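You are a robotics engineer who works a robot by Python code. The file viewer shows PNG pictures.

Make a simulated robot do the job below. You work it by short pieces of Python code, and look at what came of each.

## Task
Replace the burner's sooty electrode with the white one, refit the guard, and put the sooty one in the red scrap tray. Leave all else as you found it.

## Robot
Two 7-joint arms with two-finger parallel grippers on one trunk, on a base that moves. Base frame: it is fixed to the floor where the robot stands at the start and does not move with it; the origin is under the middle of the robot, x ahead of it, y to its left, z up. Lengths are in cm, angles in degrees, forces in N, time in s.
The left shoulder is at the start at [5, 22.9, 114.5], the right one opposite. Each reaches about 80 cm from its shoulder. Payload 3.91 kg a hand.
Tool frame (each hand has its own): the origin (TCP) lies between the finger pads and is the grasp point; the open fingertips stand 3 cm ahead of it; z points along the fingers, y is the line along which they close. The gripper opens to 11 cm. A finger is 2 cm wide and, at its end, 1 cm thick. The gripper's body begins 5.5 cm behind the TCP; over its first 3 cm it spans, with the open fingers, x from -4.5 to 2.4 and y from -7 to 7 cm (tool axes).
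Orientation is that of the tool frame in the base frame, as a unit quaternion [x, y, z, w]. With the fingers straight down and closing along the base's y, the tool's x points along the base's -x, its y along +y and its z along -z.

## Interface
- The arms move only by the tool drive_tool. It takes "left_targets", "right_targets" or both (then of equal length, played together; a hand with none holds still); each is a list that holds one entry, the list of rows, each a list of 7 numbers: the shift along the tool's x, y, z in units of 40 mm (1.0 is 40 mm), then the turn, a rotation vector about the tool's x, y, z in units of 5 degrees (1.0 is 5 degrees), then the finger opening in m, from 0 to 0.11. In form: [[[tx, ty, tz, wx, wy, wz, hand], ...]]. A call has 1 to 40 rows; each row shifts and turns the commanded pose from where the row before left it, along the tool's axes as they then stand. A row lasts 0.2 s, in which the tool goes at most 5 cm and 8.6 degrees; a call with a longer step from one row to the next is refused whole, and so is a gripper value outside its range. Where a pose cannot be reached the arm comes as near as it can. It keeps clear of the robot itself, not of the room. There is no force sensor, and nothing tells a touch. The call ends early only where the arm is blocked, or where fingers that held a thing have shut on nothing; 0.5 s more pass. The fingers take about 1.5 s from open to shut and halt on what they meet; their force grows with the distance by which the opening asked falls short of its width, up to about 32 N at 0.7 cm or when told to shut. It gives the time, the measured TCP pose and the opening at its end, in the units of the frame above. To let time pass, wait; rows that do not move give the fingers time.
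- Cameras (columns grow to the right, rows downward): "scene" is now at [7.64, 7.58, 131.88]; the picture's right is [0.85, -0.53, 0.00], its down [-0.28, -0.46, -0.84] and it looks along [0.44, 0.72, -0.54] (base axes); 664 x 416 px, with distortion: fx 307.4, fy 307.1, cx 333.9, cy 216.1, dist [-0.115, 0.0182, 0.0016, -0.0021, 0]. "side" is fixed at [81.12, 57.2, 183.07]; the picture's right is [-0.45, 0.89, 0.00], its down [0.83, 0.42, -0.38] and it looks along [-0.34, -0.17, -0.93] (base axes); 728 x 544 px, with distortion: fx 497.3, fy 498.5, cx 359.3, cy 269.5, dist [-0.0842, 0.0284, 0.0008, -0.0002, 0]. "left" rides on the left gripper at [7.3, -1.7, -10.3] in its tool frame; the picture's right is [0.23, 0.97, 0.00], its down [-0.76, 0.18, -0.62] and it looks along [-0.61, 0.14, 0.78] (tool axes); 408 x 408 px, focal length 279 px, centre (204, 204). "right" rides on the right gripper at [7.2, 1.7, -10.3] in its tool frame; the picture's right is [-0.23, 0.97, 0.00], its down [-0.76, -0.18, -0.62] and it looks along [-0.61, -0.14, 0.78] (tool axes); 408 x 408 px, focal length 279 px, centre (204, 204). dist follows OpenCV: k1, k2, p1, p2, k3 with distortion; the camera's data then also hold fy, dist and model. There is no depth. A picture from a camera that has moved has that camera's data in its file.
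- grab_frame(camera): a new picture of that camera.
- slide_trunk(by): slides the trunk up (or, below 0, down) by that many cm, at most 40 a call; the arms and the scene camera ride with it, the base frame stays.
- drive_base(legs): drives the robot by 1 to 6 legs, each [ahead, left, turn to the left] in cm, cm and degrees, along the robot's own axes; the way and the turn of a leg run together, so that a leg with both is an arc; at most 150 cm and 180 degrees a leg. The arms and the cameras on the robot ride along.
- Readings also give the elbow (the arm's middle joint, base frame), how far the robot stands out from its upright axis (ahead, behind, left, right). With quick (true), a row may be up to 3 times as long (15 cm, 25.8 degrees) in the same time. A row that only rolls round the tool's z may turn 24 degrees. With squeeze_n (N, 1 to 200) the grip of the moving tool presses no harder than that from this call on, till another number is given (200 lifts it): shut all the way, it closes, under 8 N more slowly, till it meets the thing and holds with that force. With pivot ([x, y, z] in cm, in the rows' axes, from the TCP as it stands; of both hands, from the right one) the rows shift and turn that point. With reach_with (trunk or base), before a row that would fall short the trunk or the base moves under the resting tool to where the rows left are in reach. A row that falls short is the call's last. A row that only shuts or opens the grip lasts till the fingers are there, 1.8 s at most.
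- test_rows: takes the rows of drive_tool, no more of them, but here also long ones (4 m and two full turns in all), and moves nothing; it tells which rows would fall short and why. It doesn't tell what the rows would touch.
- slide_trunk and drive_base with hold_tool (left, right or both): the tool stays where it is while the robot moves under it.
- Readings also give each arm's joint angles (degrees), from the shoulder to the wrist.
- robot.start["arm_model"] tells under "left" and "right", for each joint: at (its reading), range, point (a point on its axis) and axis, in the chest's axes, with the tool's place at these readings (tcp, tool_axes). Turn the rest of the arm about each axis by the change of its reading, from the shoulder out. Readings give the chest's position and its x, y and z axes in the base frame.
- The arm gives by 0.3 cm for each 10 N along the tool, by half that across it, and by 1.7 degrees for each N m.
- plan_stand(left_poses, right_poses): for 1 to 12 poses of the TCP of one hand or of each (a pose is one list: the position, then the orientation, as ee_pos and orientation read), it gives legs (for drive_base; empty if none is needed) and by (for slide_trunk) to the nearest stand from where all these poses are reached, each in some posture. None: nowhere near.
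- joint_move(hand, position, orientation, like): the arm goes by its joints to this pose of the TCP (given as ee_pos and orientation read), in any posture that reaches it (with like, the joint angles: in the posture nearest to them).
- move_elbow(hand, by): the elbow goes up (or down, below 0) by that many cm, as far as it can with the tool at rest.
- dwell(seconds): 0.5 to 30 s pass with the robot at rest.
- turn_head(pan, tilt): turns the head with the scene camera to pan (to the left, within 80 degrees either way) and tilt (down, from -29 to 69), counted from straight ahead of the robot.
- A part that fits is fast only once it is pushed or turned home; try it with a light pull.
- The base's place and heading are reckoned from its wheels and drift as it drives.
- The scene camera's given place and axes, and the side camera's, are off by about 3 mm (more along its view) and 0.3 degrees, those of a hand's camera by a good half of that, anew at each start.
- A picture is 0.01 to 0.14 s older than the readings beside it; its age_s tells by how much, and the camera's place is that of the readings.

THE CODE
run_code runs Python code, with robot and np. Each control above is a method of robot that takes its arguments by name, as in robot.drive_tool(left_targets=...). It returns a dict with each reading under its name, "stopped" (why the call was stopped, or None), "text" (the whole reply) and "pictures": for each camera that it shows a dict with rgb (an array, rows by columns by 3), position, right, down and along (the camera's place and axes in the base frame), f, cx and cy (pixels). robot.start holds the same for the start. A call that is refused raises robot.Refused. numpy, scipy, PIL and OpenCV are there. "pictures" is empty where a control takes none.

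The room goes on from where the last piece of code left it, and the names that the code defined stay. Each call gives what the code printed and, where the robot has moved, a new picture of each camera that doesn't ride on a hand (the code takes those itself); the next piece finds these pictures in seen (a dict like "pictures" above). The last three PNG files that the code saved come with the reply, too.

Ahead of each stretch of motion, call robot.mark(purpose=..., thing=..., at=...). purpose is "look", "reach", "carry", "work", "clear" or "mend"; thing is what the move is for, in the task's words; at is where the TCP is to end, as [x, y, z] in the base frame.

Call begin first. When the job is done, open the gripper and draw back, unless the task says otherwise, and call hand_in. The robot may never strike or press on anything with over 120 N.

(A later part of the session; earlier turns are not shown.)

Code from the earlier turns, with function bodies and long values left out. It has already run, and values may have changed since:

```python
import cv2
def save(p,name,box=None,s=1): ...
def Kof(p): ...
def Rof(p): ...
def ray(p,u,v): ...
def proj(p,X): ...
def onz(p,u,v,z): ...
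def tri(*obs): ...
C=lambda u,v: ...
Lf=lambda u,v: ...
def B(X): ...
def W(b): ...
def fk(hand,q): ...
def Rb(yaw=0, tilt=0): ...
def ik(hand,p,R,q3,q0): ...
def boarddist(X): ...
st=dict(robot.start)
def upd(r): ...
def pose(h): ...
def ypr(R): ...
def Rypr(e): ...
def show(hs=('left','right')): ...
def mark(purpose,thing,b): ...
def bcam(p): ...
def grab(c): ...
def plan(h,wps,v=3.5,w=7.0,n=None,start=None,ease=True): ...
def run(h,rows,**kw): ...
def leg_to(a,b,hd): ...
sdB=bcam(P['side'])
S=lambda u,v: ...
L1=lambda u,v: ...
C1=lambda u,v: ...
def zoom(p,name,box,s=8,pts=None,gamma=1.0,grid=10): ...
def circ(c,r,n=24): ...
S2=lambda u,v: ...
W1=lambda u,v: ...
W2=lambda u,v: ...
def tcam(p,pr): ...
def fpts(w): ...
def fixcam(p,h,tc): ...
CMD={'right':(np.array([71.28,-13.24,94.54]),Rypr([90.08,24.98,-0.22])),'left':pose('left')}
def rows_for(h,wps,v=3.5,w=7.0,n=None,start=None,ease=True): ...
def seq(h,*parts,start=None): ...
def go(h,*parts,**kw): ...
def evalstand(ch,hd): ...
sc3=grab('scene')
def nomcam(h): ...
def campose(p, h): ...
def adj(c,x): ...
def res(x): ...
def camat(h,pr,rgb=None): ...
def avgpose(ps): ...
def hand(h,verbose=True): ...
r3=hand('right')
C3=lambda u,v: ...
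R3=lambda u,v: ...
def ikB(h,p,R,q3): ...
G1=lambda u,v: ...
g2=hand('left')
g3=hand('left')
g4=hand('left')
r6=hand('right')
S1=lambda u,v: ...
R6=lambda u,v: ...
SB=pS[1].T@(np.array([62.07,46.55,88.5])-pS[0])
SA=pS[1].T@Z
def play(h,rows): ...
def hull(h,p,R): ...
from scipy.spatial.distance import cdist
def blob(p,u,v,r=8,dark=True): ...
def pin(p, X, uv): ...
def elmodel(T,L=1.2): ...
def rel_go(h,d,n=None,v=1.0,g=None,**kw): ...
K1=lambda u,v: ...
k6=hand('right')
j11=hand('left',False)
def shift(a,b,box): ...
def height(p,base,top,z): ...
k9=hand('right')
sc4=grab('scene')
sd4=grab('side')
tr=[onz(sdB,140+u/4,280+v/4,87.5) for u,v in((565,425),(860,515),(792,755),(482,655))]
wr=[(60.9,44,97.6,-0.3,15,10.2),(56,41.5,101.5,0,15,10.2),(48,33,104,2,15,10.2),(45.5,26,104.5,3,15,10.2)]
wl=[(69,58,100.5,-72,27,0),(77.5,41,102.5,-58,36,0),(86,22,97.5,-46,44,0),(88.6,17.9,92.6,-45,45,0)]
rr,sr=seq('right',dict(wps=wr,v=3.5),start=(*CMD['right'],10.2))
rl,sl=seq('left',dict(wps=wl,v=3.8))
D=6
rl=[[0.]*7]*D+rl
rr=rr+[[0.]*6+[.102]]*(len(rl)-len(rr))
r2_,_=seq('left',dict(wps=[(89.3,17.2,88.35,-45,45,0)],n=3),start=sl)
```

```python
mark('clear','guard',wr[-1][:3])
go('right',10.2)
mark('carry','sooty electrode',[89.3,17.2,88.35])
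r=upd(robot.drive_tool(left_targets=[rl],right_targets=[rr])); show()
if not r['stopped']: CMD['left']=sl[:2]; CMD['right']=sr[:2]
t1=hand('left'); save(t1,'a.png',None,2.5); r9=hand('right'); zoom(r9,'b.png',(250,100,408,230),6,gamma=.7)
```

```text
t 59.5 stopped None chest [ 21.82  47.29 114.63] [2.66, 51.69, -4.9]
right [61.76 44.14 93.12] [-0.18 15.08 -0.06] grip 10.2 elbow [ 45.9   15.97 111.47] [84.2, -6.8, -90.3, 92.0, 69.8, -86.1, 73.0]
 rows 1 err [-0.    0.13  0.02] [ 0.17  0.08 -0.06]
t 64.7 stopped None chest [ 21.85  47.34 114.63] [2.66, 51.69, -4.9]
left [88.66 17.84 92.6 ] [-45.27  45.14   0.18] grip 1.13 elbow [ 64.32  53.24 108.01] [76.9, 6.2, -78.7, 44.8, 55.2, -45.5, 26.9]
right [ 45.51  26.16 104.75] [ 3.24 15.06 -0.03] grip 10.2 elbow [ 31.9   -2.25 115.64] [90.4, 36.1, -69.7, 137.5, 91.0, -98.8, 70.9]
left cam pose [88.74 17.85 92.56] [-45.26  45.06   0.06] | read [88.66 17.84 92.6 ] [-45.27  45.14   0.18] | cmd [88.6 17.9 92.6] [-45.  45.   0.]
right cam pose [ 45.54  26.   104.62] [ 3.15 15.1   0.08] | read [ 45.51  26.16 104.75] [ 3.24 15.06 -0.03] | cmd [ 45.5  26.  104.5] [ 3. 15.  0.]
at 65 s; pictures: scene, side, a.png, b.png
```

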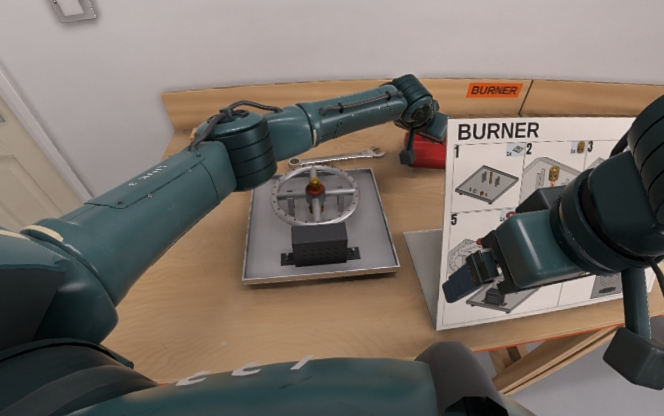

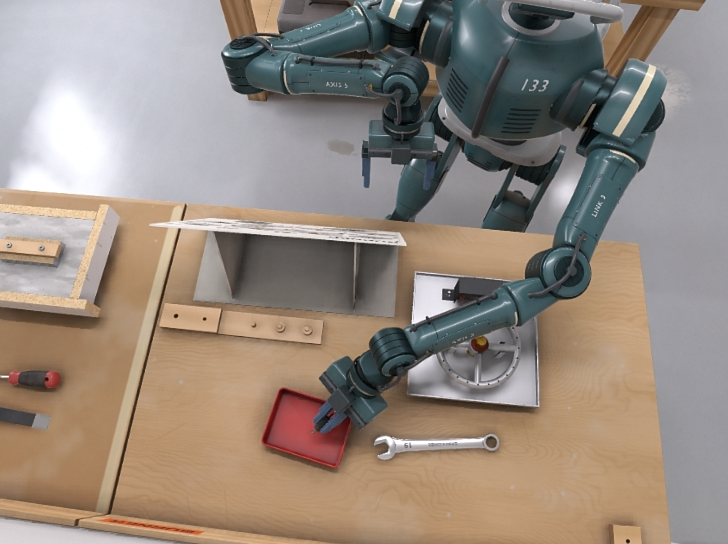

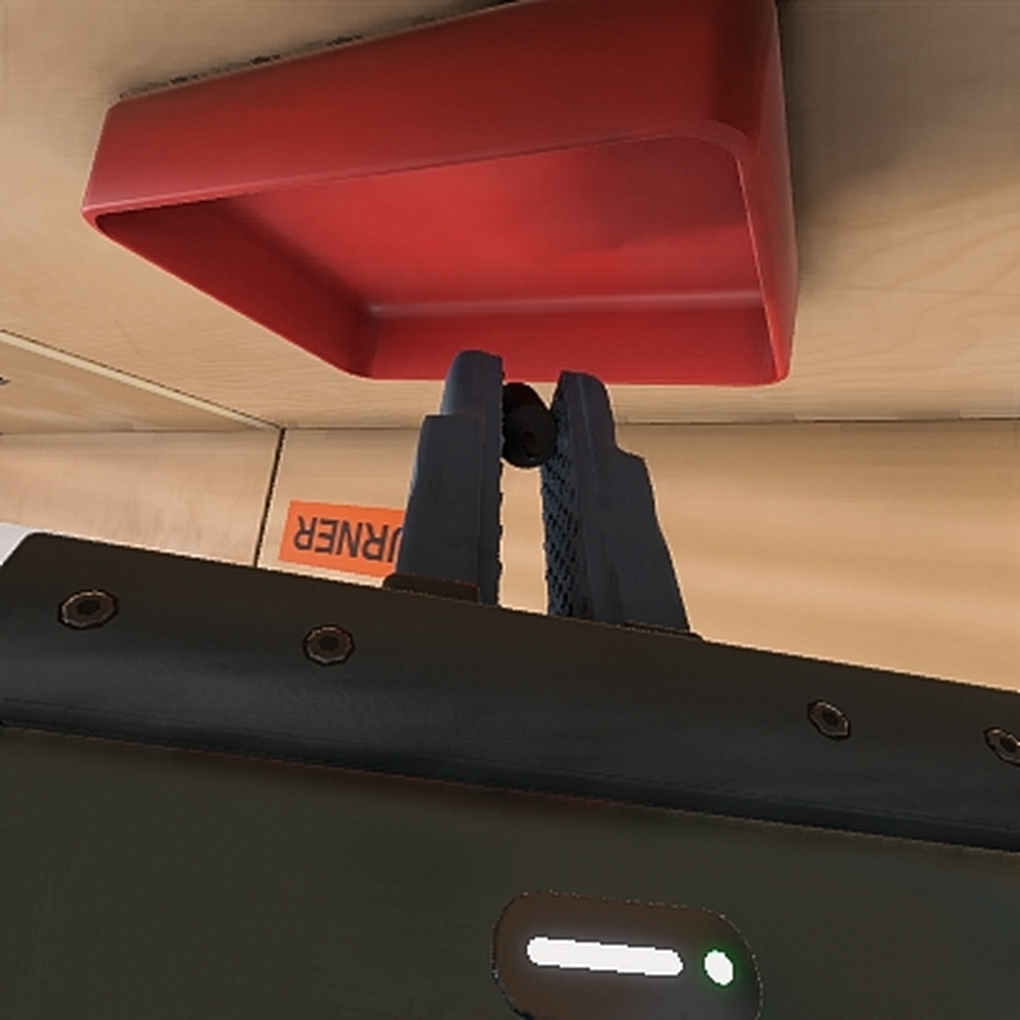

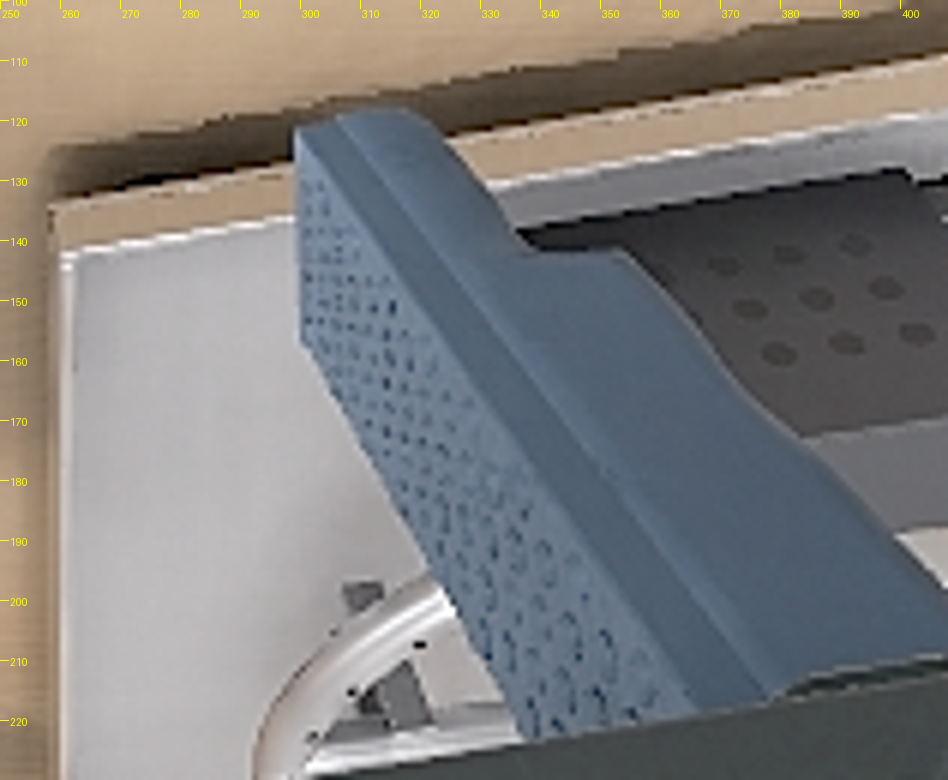

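```python
T1=lambda u,v:(t1,u/2.5,v/2.5)
for z in (87.4,87.7,88.0):
    c=np.array([onz(*T1(*x),z) for x in((72,212),(738,124),(790,388),(362,380))]); print(z,c.round(1).tolist(),np.linalg.norm(c-np.roll(c,1,0),axis=1))
print('near wall bottom',onz(*T1(120,100),85),onz(*T1(500,5),85))
for z in (85.1,85.3,85.5): print('far floor edge',onz(*T1(378,315),z),onz(*T1(760,303),z))
print('far rim',onz(*T1(378,380),87.7),onz(*T1(760,387),87.7))
```

```text
87.4 [[84.1, 6.8, 87.4], [87.2, 21.7, 87.4], [98.6, 19.6, 87.4], [95.5, 4.4, 87.4]] [11.62 15.3  11.54 15.52]
87.7 [[83.8, 7.5, 87.7], [86.9, 21.9, 87.7], [97.7, 19.9, 87.7], [94.7, 5.3, 87.7]] [11.14 14.67 11.07 14.88]
88.0 [[83.6, 8.3, 88.0], [86.5, 22.0, 88.0], [96.9, 20.1, 88.0], [94.0, 6.2, 88.0]] [10.67 14.04 10.59 14.25]
near wall bottom [83.98  8.24 85.  ] [85.85 17.85 85.  ]
far floor edge [94.85  5.35 85.1 ] [97.58 18.79 85.1 ]
far floor edge [94.51  5.77 85.3 ] [97.18 18.93 85.3 ]
far floor edge [94.16  6.19 85.5 ] [96.78 19.07 85.5 ]
far rim [94.87  6.03 87.7 ] [97.55 19.09 87.7 ]
at 65 s; pictures: none, as the robot has not moved
```

```python
mark('carry','sooty electrode',[89.35,17.15,88.35])
go('left',dict(wps=[(89.3,17.2,90.3,-45,45,0),(89.35,17.15,88.35,-45,45,0)],v=1.6))
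t2=hand('left'); save(t2,'a.png',None,2)
if not st['stopped'] and abs(t2['pose'][0][2]-88.35)<0.4:
    mark('clear','sooty electrode',[89.35,17.15,88.35])
    go('left',2.3)
    t3=hand('left'); save(t3,'b.png',None,2); zoom(grab('side'),'c.png',(250,375,370,480),8)
```

```text
t 66.1 stopped None chest [ 21.85  47.34 114.63] [2.66, 51.69, -4.9]
left [89.28 17.25 88.32] [-44.99  44.99   0.16] grip 1.13 elbow [ 62.63  50.92 106.16] [73.5, 0.7, -77.7, 33.0, 56.4, -39.1, 20.7]
 rows 6 err [-0.07  0.1  -0.03] [ 0.01 -0.01  0.16]
left cam pose [89.31 17.23 88.36] [-45.21  45.14  -0.04] | read [89.28 17.25 88.32] [-44.99  44.99   0.16] | cmd [89.35 17.15 88.35] [-45.  45.   0.]
t 66.7 stopped None chest [ 21.85  47.34 114.63] [2.66, 51.69, -4.9]
left [89.48 17.11 88.42] [-45.08  45.     0.07] grip 2.34 elbow [ 62.35  50.94 106.34] [73.6, 0.4, -77.6, 32.3, 56.8, -39.0, 20.1]
 rows 1 err [ 0.13 -0.04  0.07] [-0.08  0.    0.07]
left cam pose [89.37 17.33 88.18] [-45.23  45.12   0.04] | read [89.48 17.11 88.42] [-45.08  45.     0.07] | cmd [89.35 17.15 88.35] [-45.  45.   0.]
at 67 s; pictures: scene, side, a.png, b.png, c.png
```

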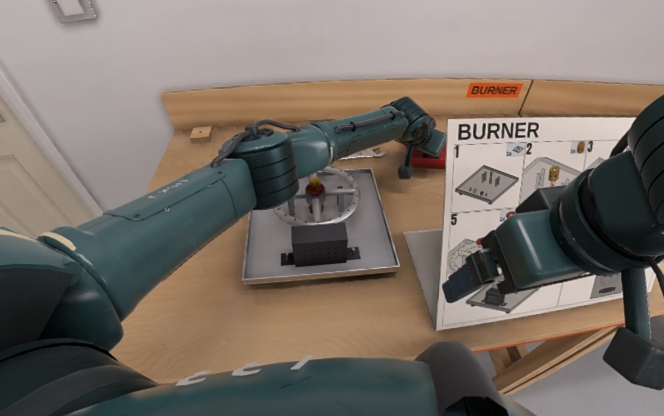

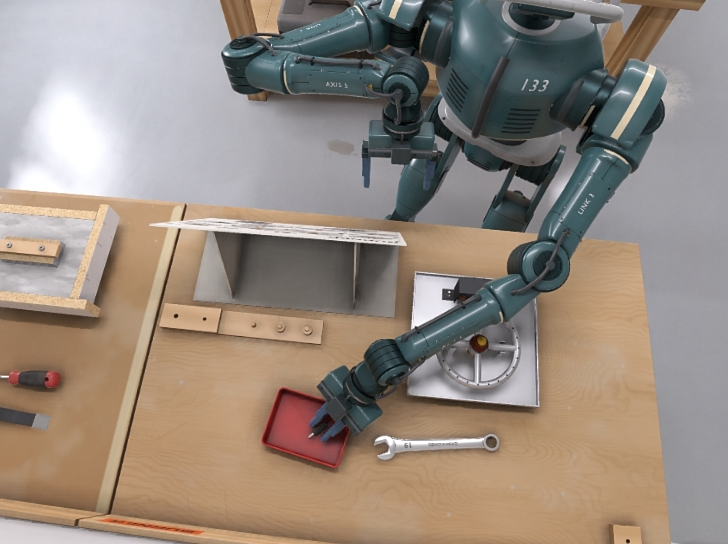

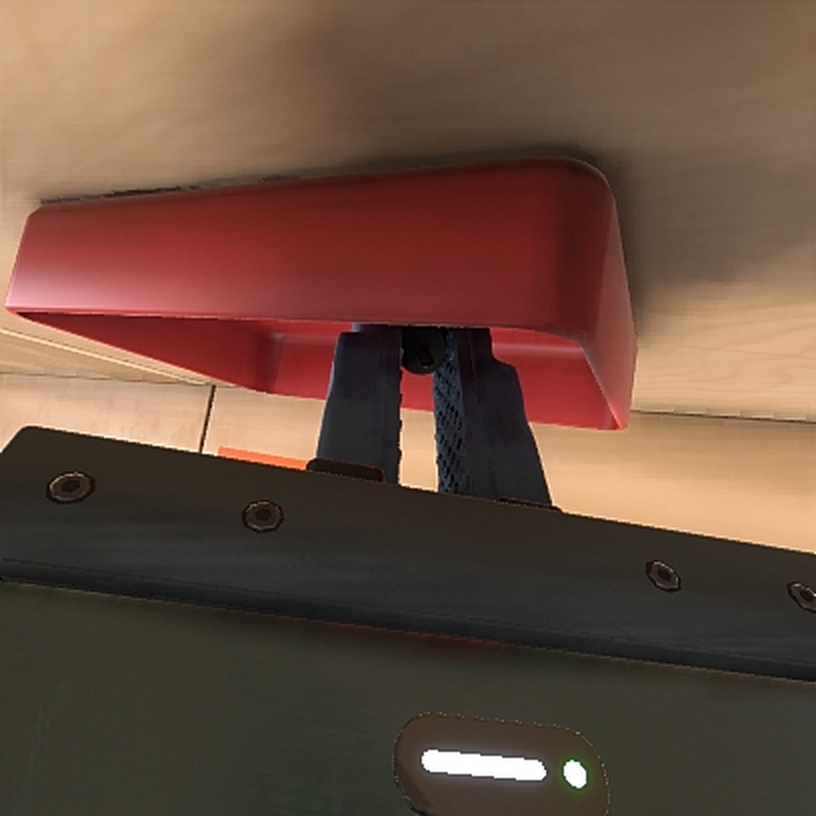

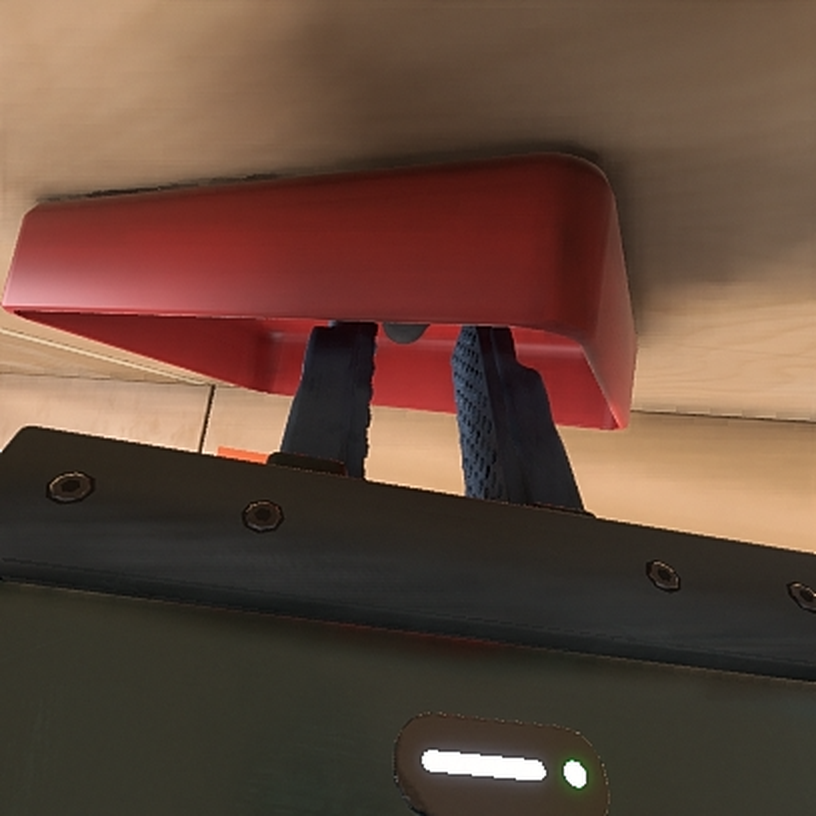

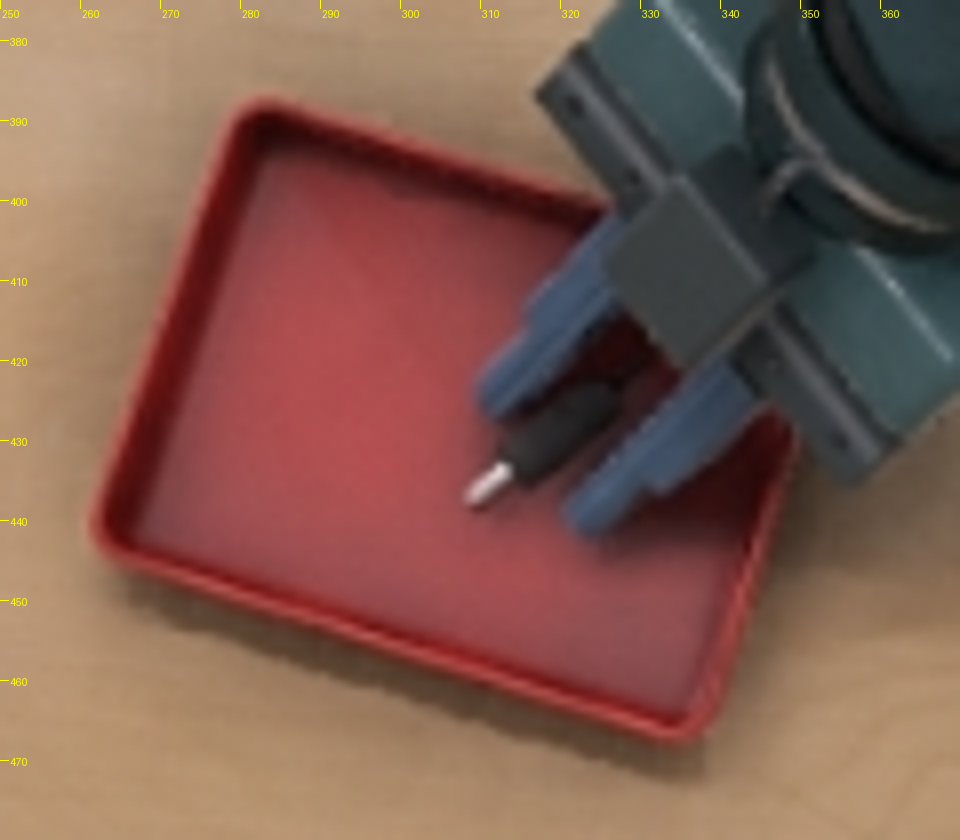

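```python
wl=[(88.4,18.1,93.5,-45,45,2.3),(85,24,100.5,-45,42,5),(78,40,106,-45,34,9),(71,55,107.5,-45,25,11)]
rows,s=seq('left',dict(wps=wl,v=4)); t=robot.test_rows(left_targets=[rows]); print(t['text'])
if 'every row is in reach' in t['text']:
    mark('clear','sooty electrode',wl[-1][:3]); go('left',dict(wps=wl,v=4))
sdF=grab('side'); scF=grab('scene')
a=np.concatenate([np.asarray(sdB['rgb'])[265:325,430:525],np.asarray(sdF['rgb'])[265:325,430:525]],0); save((a/255.)**.7*255,'a.png',None,9)
zoom(sdF,'b.png',(140,200,560,490),3,grid=50)
for n,bx in dict(tray=(258,382,300,450),wrench=(370,430,502,462),board=(148,215,200,235),stand=(380,300,402,322),block=(158,300,190,332),pan=(404,385,425,402),guard=(440,274,510,298)).items(): print(n,shift(sdB,sdF,bx))
print('scene guard',shift(sc3,scF,(276,218,366,270)),'pan',shift(sc3,scF,(238,268,404,290)))
```

```text
every row is in reach
t 70.4 stopped None chest [ 21.85  47.34 114.6 ] [2.66, 51.69, -4.9]
left [ 70.9   55.06 107.46] [-44.99  25.23   0.01] grip 10.95 elbow [ 57.74  88.09 114.99] [87.8, 76.5, -65.7, 126.9, 89.6, -86.6, 32.0]
 rows 16 err [-0.1   0.06 -0.04] [0.01 0.23 0.01]
tray [ 0.02 -0.03  1.  ]
wrench [0.02 0.05 1.  ]
board [ 0.03 -0.04  1.  ]
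stand [-0.01 -0.36  0.98]
block [-0.02 -0.01  1.  ]
pan [ 0.04 -0.    1.  ]
guard [0.15 0.09 0.99]
scene guard [-0.14 -0.04  1.  ] pan [0.18 0.04 1.  ]
at 70 s; pictures: scene, side, a.png, b.png
```

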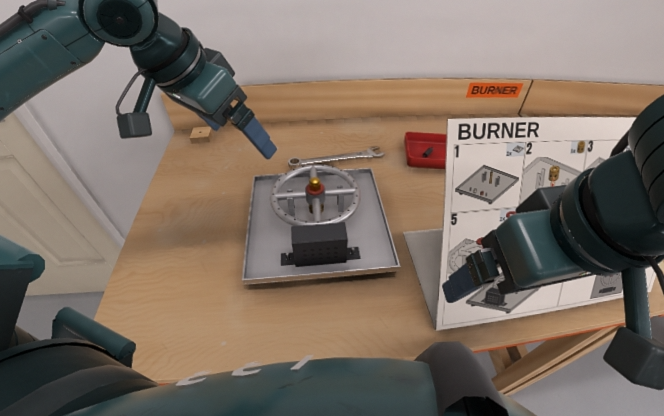

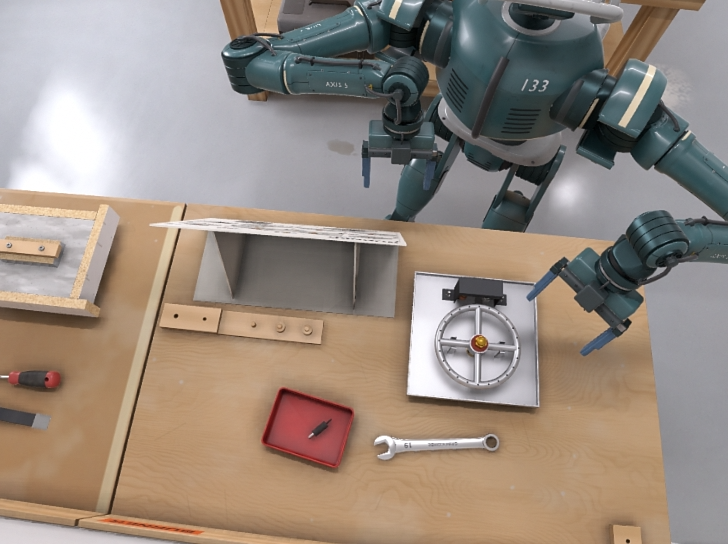

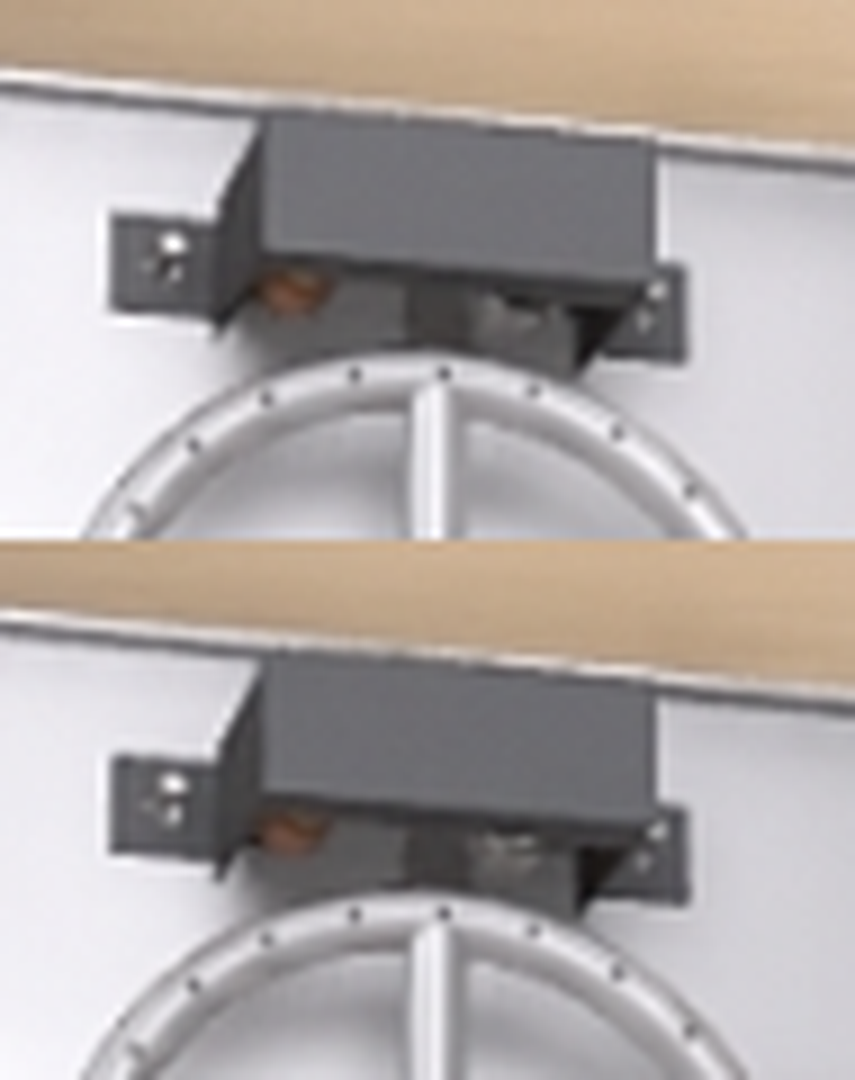

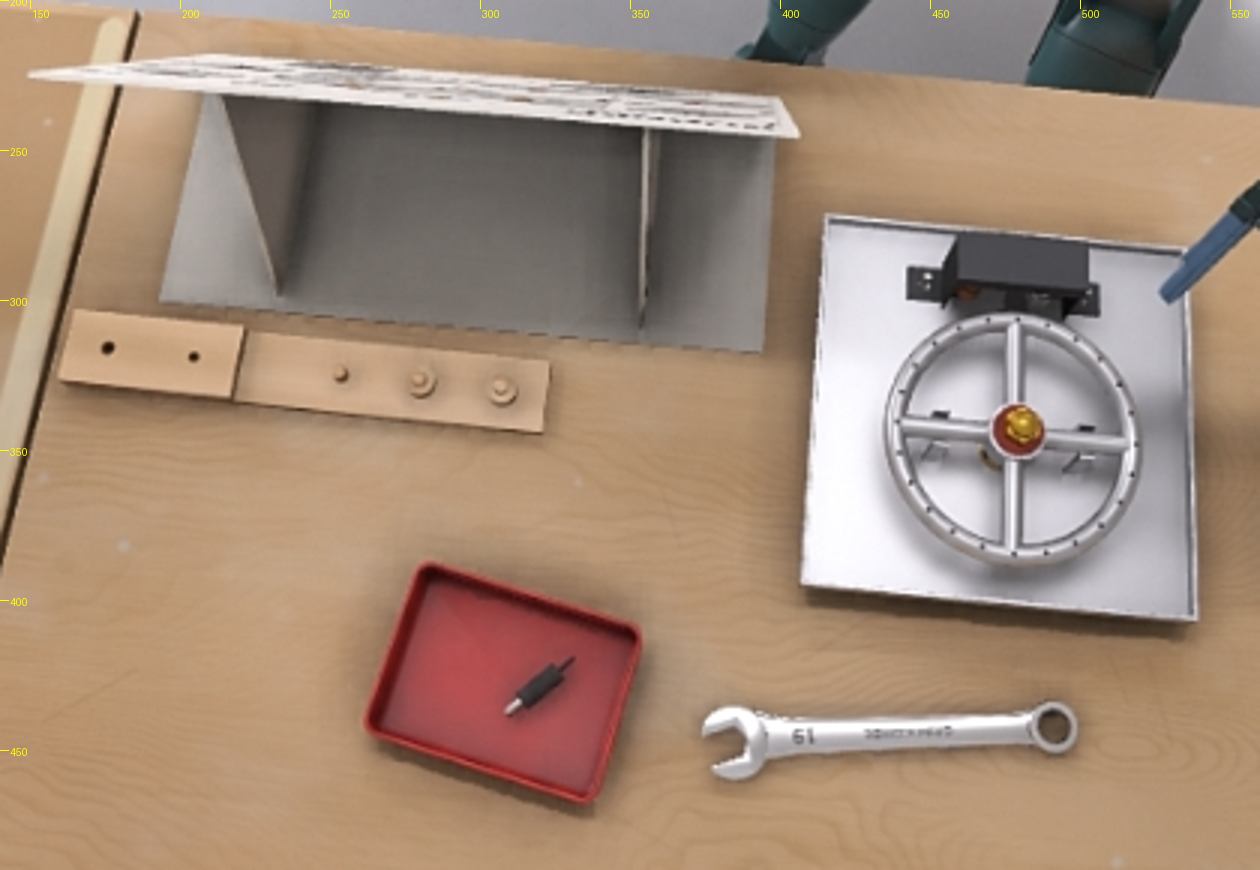

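Request:
hand_in()

```text
Handed in.
```

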